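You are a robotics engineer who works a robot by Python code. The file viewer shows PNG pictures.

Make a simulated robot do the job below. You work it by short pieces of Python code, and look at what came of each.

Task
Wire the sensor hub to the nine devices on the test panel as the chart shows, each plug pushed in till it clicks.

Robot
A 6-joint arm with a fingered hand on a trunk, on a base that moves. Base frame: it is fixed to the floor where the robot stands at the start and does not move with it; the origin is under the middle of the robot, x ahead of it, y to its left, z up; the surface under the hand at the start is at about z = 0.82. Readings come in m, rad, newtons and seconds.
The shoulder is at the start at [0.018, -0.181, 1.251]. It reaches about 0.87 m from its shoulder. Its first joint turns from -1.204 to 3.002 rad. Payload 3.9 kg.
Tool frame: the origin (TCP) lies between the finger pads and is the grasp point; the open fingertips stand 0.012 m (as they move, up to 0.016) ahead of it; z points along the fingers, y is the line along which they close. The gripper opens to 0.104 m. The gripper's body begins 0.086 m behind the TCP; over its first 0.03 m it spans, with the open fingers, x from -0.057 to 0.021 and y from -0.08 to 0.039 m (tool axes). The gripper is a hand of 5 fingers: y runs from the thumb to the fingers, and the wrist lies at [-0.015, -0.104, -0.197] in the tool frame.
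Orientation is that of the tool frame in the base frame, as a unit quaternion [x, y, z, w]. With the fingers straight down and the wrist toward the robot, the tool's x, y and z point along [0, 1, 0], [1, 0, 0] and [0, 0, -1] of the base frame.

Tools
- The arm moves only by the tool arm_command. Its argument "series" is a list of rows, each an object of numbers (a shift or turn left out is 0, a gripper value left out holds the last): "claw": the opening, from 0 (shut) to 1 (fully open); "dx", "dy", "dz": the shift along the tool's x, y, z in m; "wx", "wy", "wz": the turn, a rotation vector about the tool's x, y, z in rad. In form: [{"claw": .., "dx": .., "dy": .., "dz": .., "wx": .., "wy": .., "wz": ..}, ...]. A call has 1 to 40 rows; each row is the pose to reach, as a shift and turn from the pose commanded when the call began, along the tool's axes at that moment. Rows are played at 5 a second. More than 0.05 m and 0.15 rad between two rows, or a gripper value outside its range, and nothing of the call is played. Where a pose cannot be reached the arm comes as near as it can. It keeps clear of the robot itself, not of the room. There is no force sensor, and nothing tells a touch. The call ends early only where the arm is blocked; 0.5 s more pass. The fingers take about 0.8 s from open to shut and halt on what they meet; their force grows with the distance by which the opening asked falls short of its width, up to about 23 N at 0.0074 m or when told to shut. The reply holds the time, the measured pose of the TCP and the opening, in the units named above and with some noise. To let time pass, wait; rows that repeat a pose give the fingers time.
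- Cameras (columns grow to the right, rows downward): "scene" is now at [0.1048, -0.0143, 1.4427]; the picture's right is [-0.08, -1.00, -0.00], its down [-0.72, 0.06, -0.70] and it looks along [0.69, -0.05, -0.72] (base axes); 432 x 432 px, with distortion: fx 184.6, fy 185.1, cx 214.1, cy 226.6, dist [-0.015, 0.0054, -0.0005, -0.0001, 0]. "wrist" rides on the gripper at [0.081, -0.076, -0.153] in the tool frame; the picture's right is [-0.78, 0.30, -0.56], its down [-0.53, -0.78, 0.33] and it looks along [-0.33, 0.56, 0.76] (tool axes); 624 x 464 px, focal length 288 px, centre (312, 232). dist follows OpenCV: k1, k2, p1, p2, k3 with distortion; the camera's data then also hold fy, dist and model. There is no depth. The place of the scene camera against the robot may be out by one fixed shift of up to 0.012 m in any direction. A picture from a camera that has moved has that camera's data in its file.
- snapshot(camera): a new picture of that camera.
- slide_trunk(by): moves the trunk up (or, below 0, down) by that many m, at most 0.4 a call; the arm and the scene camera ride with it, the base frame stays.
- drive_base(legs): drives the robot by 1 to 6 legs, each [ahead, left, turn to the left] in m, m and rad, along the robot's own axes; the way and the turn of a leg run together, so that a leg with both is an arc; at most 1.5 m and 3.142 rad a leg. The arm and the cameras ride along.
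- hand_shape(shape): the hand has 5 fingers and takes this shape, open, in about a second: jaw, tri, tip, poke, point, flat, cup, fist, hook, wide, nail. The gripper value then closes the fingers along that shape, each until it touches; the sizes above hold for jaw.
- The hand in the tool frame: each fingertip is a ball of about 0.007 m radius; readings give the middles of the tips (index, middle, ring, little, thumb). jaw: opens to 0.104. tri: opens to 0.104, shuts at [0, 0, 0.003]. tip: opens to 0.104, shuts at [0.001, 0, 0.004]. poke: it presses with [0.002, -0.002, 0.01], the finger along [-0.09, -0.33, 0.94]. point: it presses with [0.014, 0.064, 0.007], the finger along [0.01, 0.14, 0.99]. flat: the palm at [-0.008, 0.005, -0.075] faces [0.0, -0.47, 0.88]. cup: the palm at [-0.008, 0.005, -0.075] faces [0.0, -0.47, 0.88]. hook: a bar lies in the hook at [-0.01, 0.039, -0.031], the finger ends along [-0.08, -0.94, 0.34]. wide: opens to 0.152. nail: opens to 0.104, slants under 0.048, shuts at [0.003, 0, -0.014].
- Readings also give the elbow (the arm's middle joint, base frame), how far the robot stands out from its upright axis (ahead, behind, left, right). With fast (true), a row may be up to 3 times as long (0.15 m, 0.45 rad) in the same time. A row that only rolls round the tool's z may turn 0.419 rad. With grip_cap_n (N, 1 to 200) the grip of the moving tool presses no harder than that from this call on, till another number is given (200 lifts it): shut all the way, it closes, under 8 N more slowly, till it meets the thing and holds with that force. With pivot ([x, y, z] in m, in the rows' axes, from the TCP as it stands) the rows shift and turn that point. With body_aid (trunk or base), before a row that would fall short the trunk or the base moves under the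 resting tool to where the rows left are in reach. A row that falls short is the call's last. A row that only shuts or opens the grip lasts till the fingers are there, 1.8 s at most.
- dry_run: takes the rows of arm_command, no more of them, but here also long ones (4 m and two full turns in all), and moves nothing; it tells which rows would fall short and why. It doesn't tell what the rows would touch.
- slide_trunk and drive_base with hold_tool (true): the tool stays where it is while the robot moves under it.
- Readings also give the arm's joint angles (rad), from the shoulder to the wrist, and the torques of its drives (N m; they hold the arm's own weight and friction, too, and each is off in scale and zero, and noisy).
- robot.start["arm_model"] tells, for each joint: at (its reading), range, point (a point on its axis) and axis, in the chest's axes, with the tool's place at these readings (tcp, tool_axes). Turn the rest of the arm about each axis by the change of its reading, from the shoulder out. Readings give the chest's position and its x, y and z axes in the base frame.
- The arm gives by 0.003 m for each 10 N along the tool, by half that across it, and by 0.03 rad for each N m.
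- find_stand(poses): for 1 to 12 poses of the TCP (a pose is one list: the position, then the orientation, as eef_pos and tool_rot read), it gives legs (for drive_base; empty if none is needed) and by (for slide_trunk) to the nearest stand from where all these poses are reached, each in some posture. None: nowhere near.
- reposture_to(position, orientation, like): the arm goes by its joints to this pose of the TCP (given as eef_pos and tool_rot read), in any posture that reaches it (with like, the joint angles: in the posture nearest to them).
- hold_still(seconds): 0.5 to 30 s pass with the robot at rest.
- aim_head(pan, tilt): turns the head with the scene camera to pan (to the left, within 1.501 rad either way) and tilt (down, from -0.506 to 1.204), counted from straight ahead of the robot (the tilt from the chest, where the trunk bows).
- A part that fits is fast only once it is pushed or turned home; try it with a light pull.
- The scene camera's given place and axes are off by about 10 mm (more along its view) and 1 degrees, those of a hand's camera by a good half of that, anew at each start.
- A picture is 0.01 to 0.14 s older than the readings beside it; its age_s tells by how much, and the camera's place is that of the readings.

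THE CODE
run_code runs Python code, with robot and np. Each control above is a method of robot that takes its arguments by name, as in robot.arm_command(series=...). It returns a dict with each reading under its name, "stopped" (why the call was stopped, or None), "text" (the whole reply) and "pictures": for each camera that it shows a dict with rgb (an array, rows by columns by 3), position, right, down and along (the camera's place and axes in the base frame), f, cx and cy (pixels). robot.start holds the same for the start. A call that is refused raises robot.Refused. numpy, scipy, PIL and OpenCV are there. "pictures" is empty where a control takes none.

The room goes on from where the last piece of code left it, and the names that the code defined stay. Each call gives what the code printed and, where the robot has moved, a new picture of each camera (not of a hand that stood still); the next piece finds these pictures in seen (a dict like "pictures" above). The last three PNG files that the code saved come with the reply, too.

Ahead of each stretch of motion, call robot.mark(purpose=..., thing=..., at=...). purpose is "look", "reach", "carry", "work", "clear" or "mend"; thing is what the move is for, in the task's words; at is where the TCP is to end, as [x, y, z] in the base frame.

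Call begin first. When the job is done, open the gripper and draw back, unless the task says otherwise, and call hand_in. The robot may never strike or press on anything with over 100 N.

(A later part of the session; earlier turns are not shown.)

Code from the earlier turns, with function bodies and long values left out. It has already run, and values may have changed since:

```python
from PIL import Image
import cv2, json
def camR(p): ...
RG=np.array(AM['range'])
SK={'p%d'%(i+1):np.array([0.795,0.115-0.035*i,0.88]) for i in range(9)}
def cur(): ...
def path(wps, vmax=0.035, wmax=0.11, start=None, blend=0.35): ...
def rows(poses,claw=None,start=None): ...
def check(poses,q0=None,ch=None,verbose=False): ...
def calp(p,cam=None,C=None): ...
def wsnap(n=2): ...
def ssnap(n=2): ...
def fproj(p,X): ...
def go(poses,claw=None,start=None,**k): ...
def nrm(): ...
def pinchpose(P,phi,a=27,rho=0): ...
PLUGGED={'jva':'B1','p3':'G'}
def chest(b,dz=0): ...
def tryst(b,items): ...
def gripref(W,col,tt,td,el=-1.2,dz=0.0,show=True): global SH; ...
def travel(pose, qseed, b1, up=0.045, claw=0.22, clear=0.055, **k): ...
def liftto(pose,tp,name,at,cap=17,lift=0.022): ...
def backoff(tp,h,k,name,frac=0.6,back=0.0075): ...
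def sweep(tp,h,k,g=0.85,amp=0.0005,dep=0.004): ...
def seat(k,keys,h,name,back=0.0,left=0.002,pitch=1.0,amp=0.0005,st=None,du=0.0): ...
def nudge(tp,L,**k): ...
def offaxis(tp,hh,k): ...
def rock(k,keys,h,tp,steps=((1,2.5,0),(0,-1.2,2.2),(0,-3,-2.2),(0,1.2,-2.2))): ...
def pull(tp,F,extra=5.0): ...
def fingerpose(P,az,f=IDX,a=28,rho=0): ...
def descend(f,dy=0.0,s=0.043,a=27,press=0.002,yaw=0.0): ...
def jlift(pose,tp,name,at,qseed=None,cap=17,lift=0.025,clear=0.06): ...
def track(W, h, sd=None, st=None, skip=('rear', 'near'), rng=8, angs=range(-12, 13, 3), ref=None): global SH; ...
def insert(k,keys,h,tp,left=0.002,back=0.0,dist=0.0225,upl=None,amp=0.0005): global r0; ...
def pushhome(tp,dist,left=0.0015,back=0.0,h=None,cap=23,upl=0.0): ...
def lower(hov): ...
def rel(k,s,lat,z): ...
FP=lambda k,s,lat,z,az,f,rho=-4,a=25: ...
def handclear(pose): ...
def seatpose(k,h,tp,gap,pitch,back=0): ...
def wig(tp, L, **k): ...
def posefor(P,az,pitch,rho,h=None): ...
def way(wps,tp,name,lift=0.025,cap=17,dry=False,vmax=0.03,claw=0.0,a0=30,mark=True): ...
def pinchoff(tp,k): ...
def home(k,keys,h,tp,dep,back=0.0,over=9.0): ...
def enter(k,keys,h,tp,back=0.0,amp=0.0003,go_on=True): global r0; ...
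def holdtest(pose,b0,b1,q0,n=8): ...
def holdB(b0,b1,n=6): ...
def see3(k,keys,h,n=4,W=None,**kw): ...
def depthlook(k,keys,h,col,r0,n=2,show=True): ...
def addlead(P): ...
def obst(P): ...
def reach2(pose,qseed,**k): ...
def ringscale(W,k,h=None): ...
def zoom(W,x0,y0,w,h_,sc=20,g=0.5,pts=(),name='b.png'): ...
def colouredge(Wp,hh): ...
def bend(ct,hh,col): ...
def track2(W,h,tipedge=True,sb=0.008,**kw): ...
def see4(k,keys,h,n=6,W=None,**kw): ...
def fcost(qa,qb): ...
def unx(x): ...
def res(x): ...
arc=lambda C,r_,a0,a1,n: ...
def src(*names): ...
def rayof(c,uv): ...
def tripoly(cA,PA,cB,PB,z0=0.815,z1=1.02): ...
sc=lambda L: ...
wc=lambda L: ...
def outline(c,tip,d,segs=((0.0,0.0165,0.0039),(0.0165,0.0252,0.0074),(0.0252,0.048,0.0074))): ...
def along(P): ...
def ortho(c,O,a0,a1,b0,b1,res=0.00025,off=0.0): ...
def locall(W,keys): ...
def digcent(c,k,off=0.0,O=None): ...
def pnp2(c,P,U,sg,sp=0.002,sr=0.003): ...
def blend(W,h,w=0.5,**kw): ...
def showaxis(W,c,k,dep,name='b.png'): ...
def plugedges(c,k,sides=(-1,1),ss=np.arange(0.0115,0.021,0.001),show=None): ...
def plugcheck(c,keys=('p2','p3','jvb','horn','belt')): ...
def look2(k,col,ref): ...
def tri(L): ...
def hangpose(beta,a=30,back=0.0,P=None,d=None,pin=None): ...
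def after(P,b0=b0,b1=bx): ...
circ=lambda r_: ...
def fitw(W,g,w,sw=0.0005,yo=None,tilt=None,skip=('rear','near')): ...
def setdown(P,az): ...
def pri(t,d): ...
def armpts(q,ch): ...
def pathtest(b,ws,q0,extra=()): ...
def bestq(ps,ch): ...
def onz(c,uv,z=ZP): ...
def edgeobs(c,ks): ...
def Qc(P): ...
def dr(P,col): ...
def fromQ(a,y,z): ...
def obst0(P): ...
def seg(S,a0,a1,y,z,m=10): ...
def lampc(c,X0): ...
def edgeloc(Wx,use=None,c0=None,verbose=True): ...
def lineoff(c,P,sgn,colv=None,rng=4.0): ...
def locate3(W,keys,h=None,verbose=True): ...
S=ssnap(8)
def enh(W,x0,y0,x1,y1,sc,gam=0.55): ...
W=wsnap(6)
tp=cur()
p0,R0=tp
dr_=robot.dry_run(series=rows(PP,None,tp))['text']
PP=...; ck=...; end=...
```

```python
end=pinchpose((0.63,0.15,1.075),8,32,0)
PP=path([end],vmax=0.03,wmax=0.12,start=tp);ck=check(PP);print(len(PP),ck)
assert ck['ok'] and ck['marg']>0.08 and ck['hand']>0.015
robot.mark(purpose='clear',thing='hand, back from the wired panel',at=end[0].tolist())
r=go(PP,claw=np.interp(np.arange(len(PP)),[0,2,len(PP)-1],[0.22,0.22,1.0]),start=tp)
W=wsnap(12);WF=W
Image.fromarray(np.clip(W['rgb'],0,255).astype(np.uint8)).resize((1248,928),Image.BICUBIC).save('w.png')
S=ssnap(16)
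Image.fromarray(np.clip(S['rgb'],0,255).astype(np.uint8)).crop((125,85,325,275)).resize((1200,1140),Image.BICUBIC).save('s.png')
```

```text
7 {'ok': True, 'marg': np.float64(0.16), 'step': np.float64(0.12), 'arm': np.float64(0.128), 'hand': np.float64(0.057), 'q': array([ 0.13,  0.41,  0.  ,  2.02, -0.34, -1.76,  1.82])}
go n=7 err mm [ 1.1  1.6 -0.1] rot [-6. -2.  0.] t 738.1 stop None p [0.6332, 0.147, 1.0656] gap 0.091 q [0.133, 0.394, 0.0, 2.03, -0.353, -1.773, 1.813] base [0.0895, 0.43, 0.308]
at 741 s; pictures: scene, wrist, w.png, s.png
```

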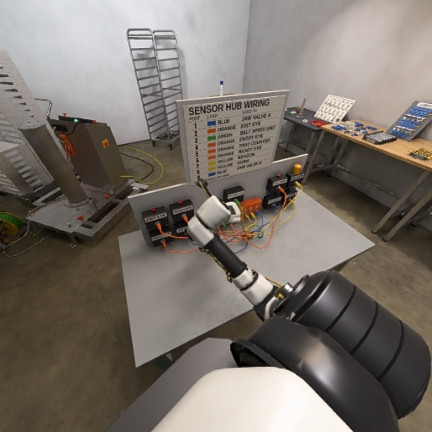

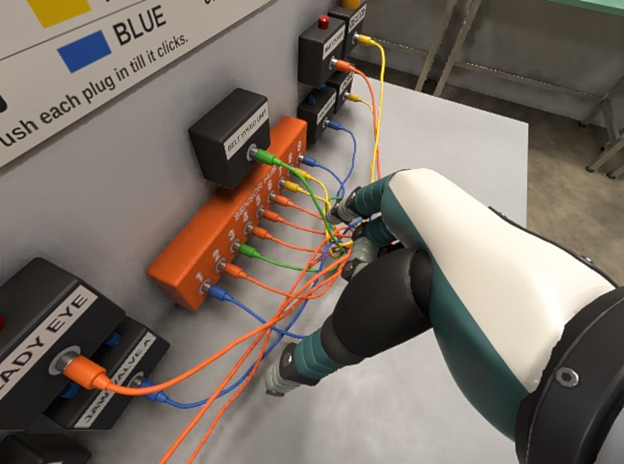

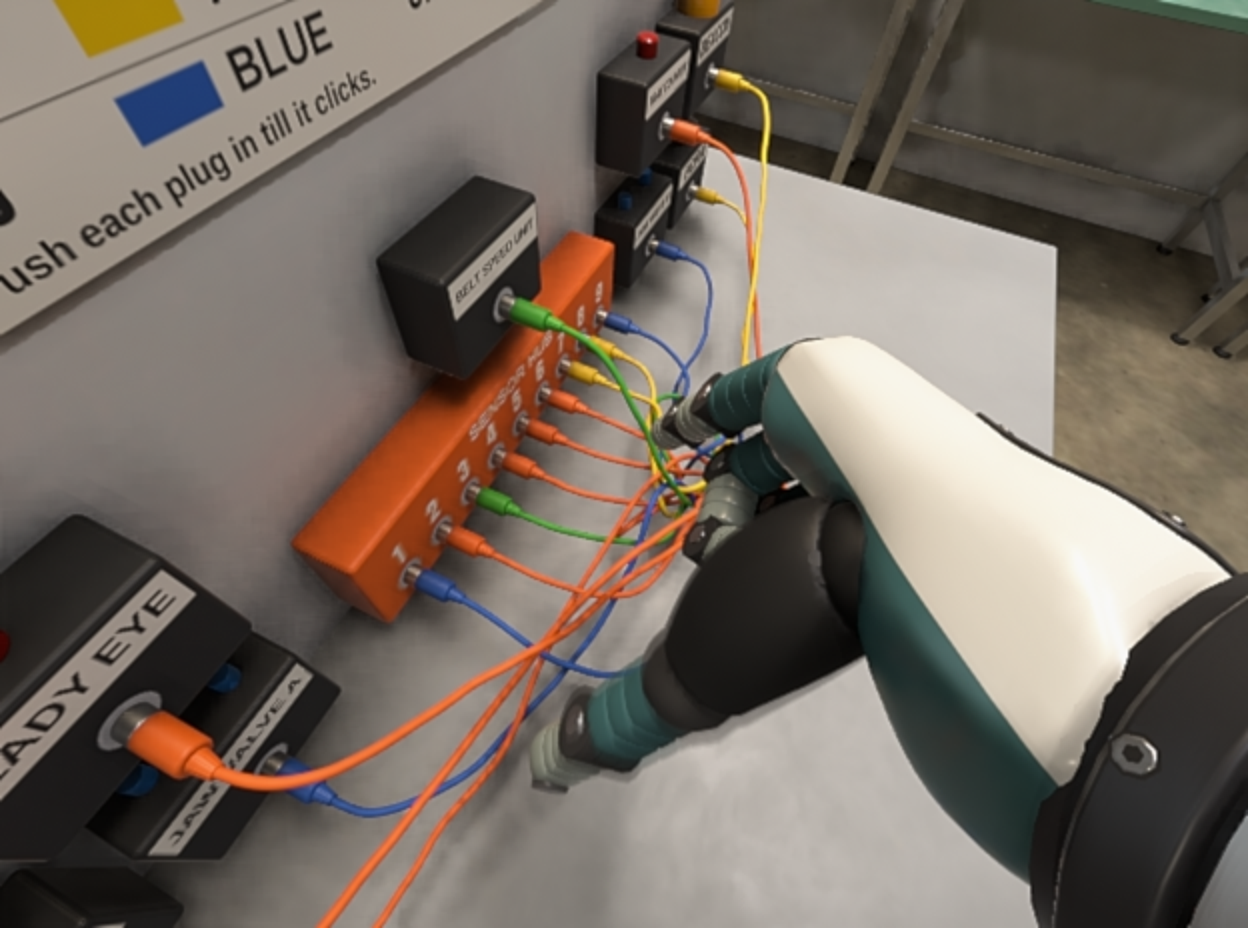

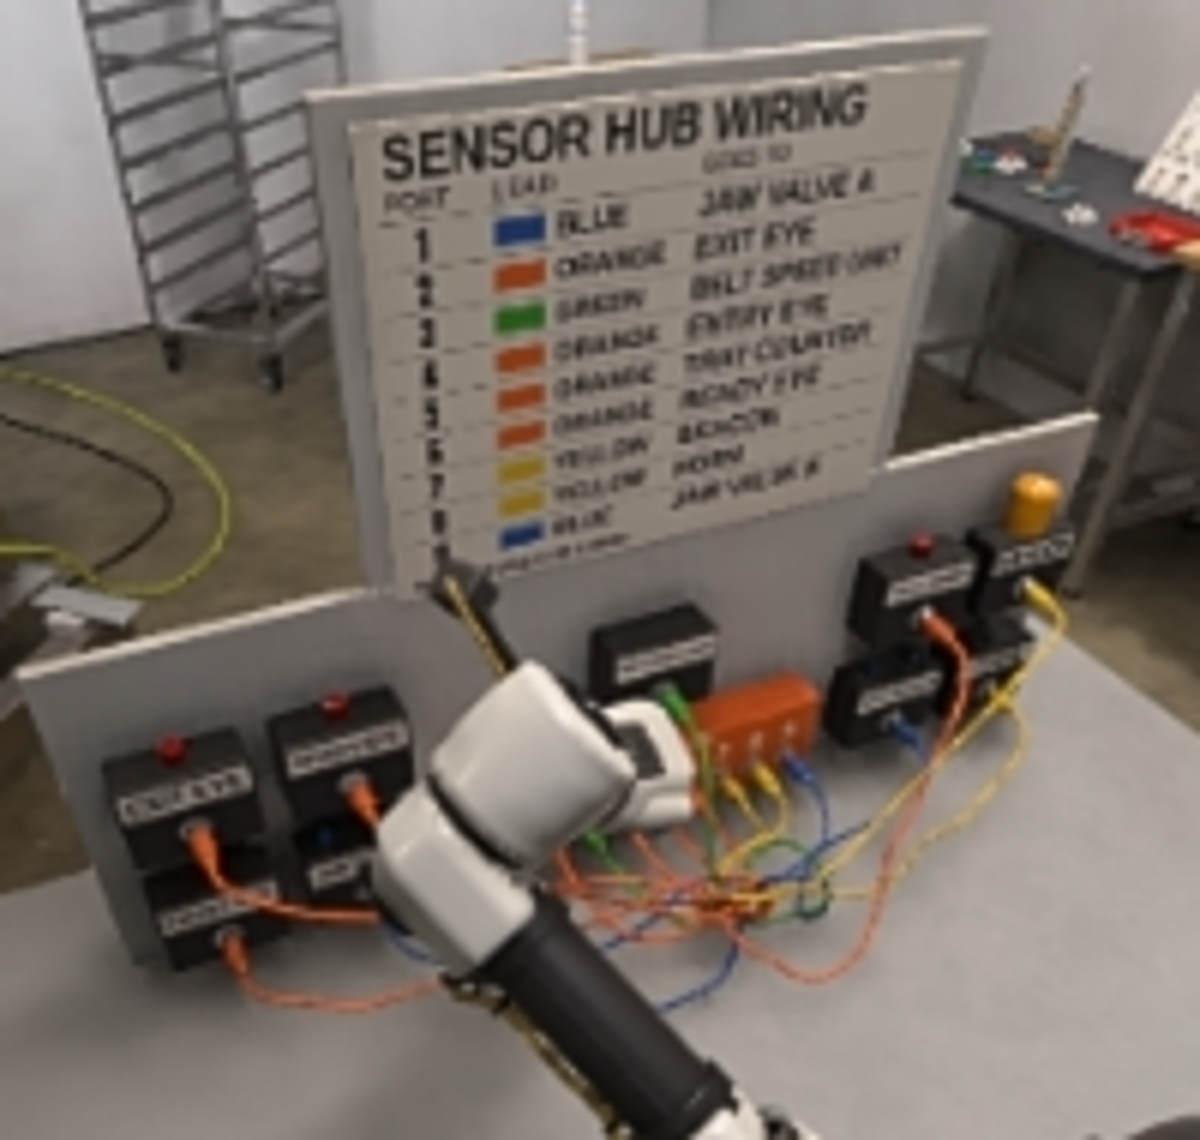

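```python
W=wsnap(16);c=calp(W);tiles=[]
for k in ['p1','p2','p3','p4','p5','p6','p7','p8','p9','belt','tray','beacon','jvb','horn','ready','jva']:
    u=fproj(c,(SK[k]-0.012*nrm())[None])[0];D=(SK[k]-c['position'])@camR(c)[:,2];hw=max(12,int(0.032*288/D))
    M=np.array([[2*hw/320,0,u[0]-hw],[0,2*hw/320,u[1]-hw]]);im=cv2.warpAffine((255*(np.clip(W['rgb'].astype(float),0,255)/255)**0.75).astype(np.uint8),M,(320,320),flags=cv2.INTER_CUBIC|cv2.WARP_INVERSE_MAP)
    cv2.putText(im,k,(5,22),0,0.8,(255,0,255),2);tiles.append(im)
Image.fromarray(np.vstack([np.hstack(tiles[i:i+4]) for i in range(0,16,4)])).save('a.png')
print(PLUGGED,len(PLUGGED))
im=np.clip(W['rgb'],0,255).astype(np.uint8);Image.fromarray(im).crop((230,170,390,340)).resize((1120,1190),Image.BICUBIC).save('b.png')
```

```text
{'jva': 'B1', 'p3': 'G', 'p4': 'OD', 'p5': 'OA', 'p6': 'OC', 'p7': 'Y2', 'p8': 'Y1', 'p9': 'B2', 'entry': 'OD', 'jvb': 'B2', 'horn': 'Y1', 'tray': 'OA', 'beacon': 'Y2', 'belt': 'G', 'p2': 'OB', 'p1': 'B1', 'exit': 'OB', 'ready': 'OC'} 18
at 744 s; pictures: a.png, b.png
```

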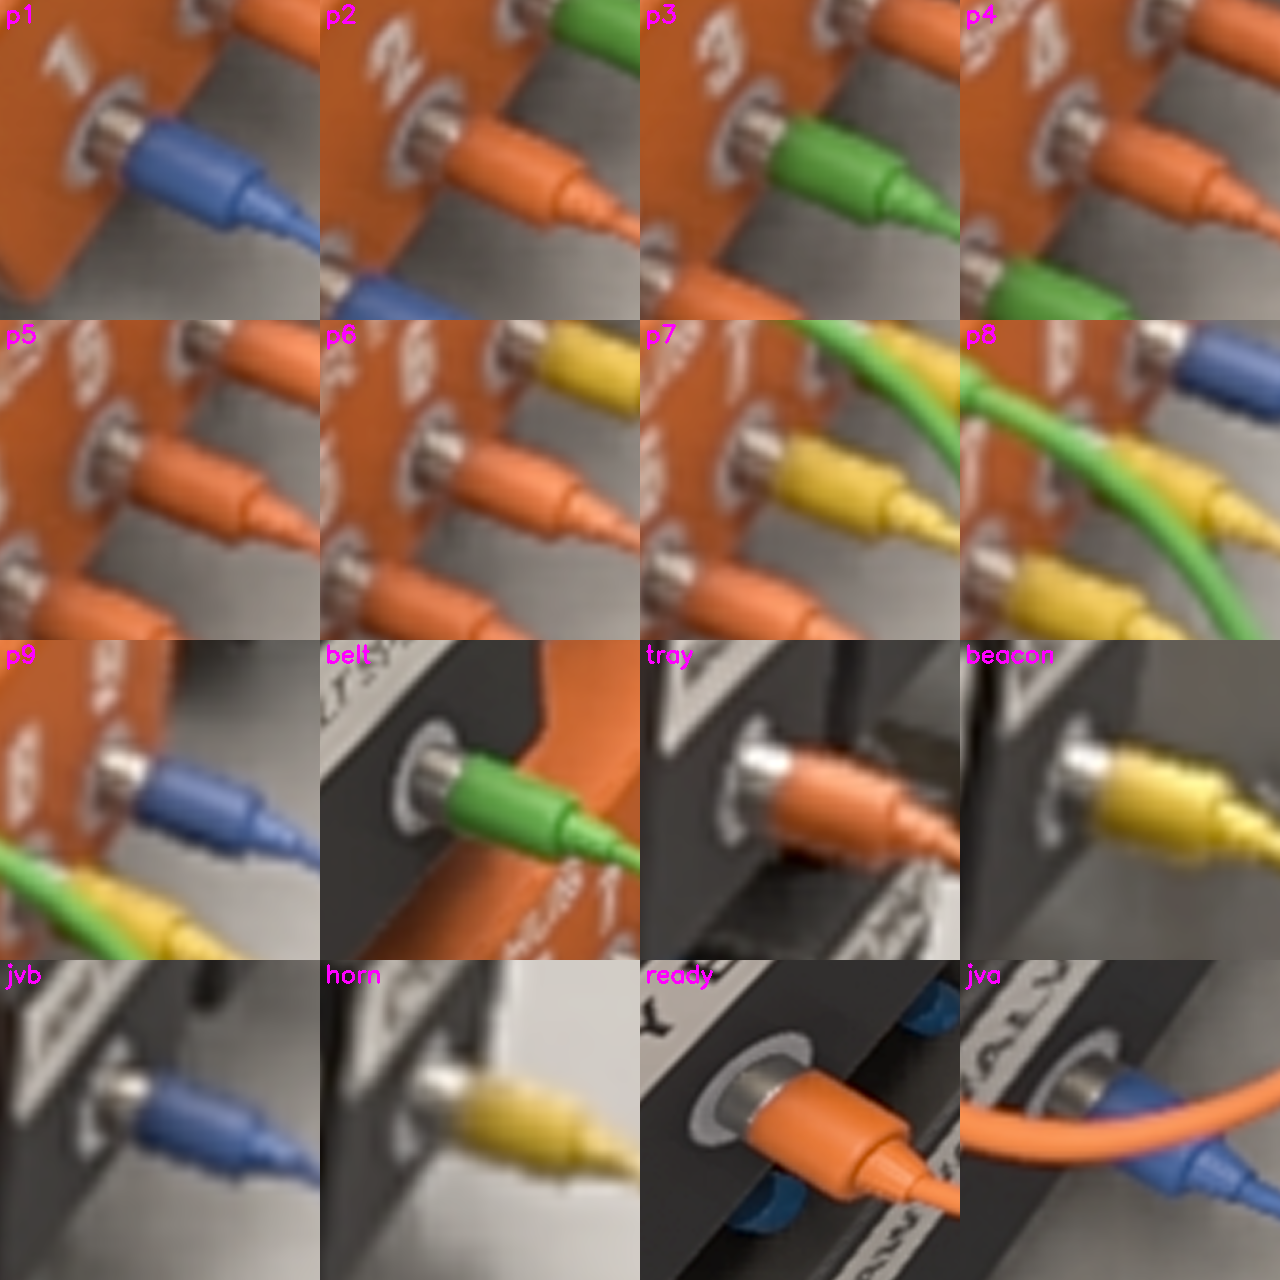

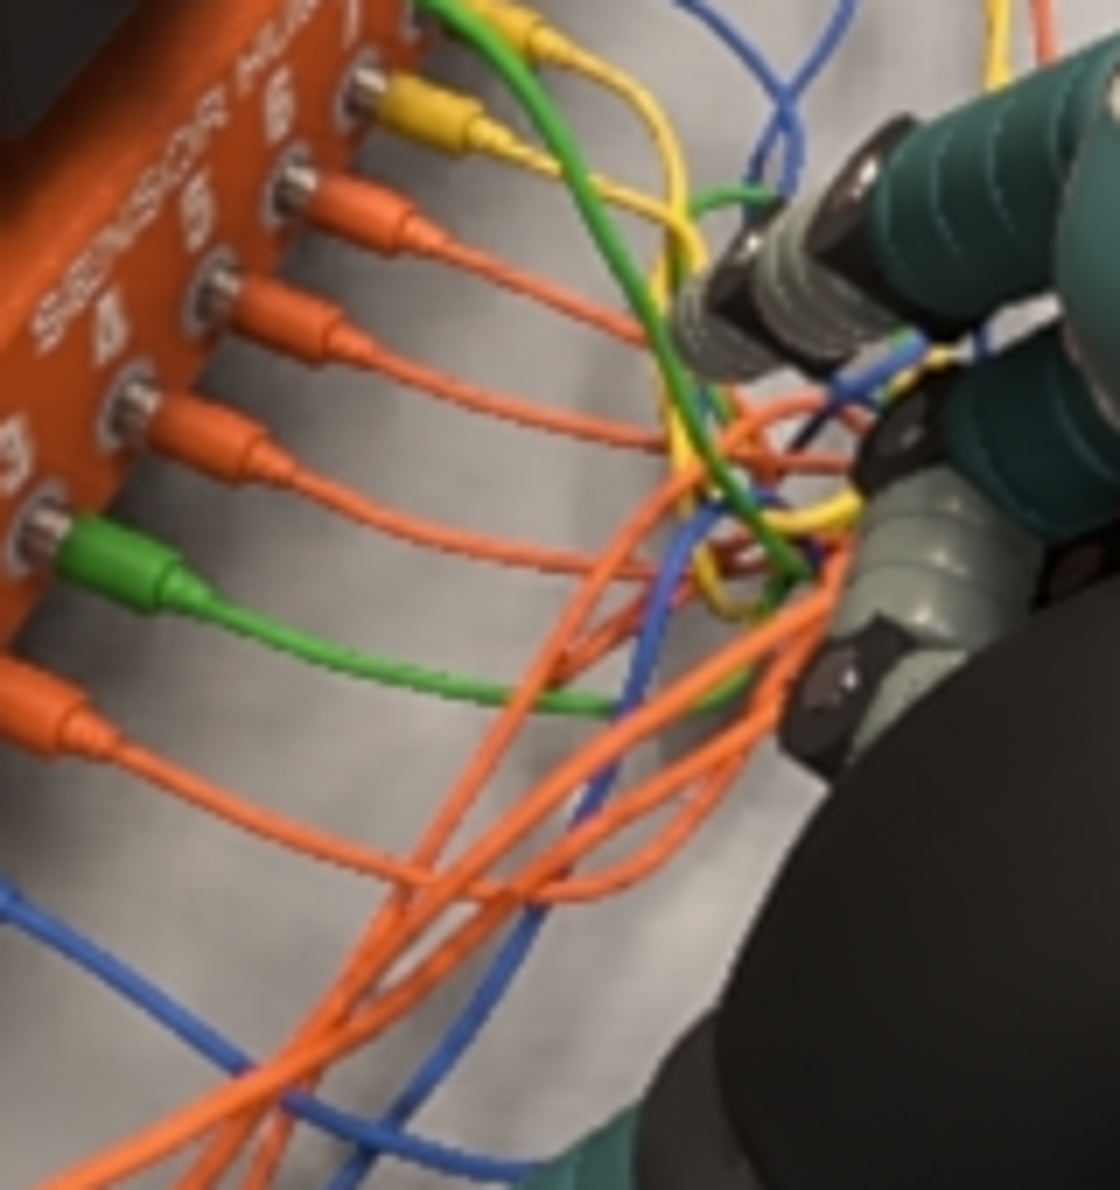

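Request:
hand_in()

```text
Handed in.
```

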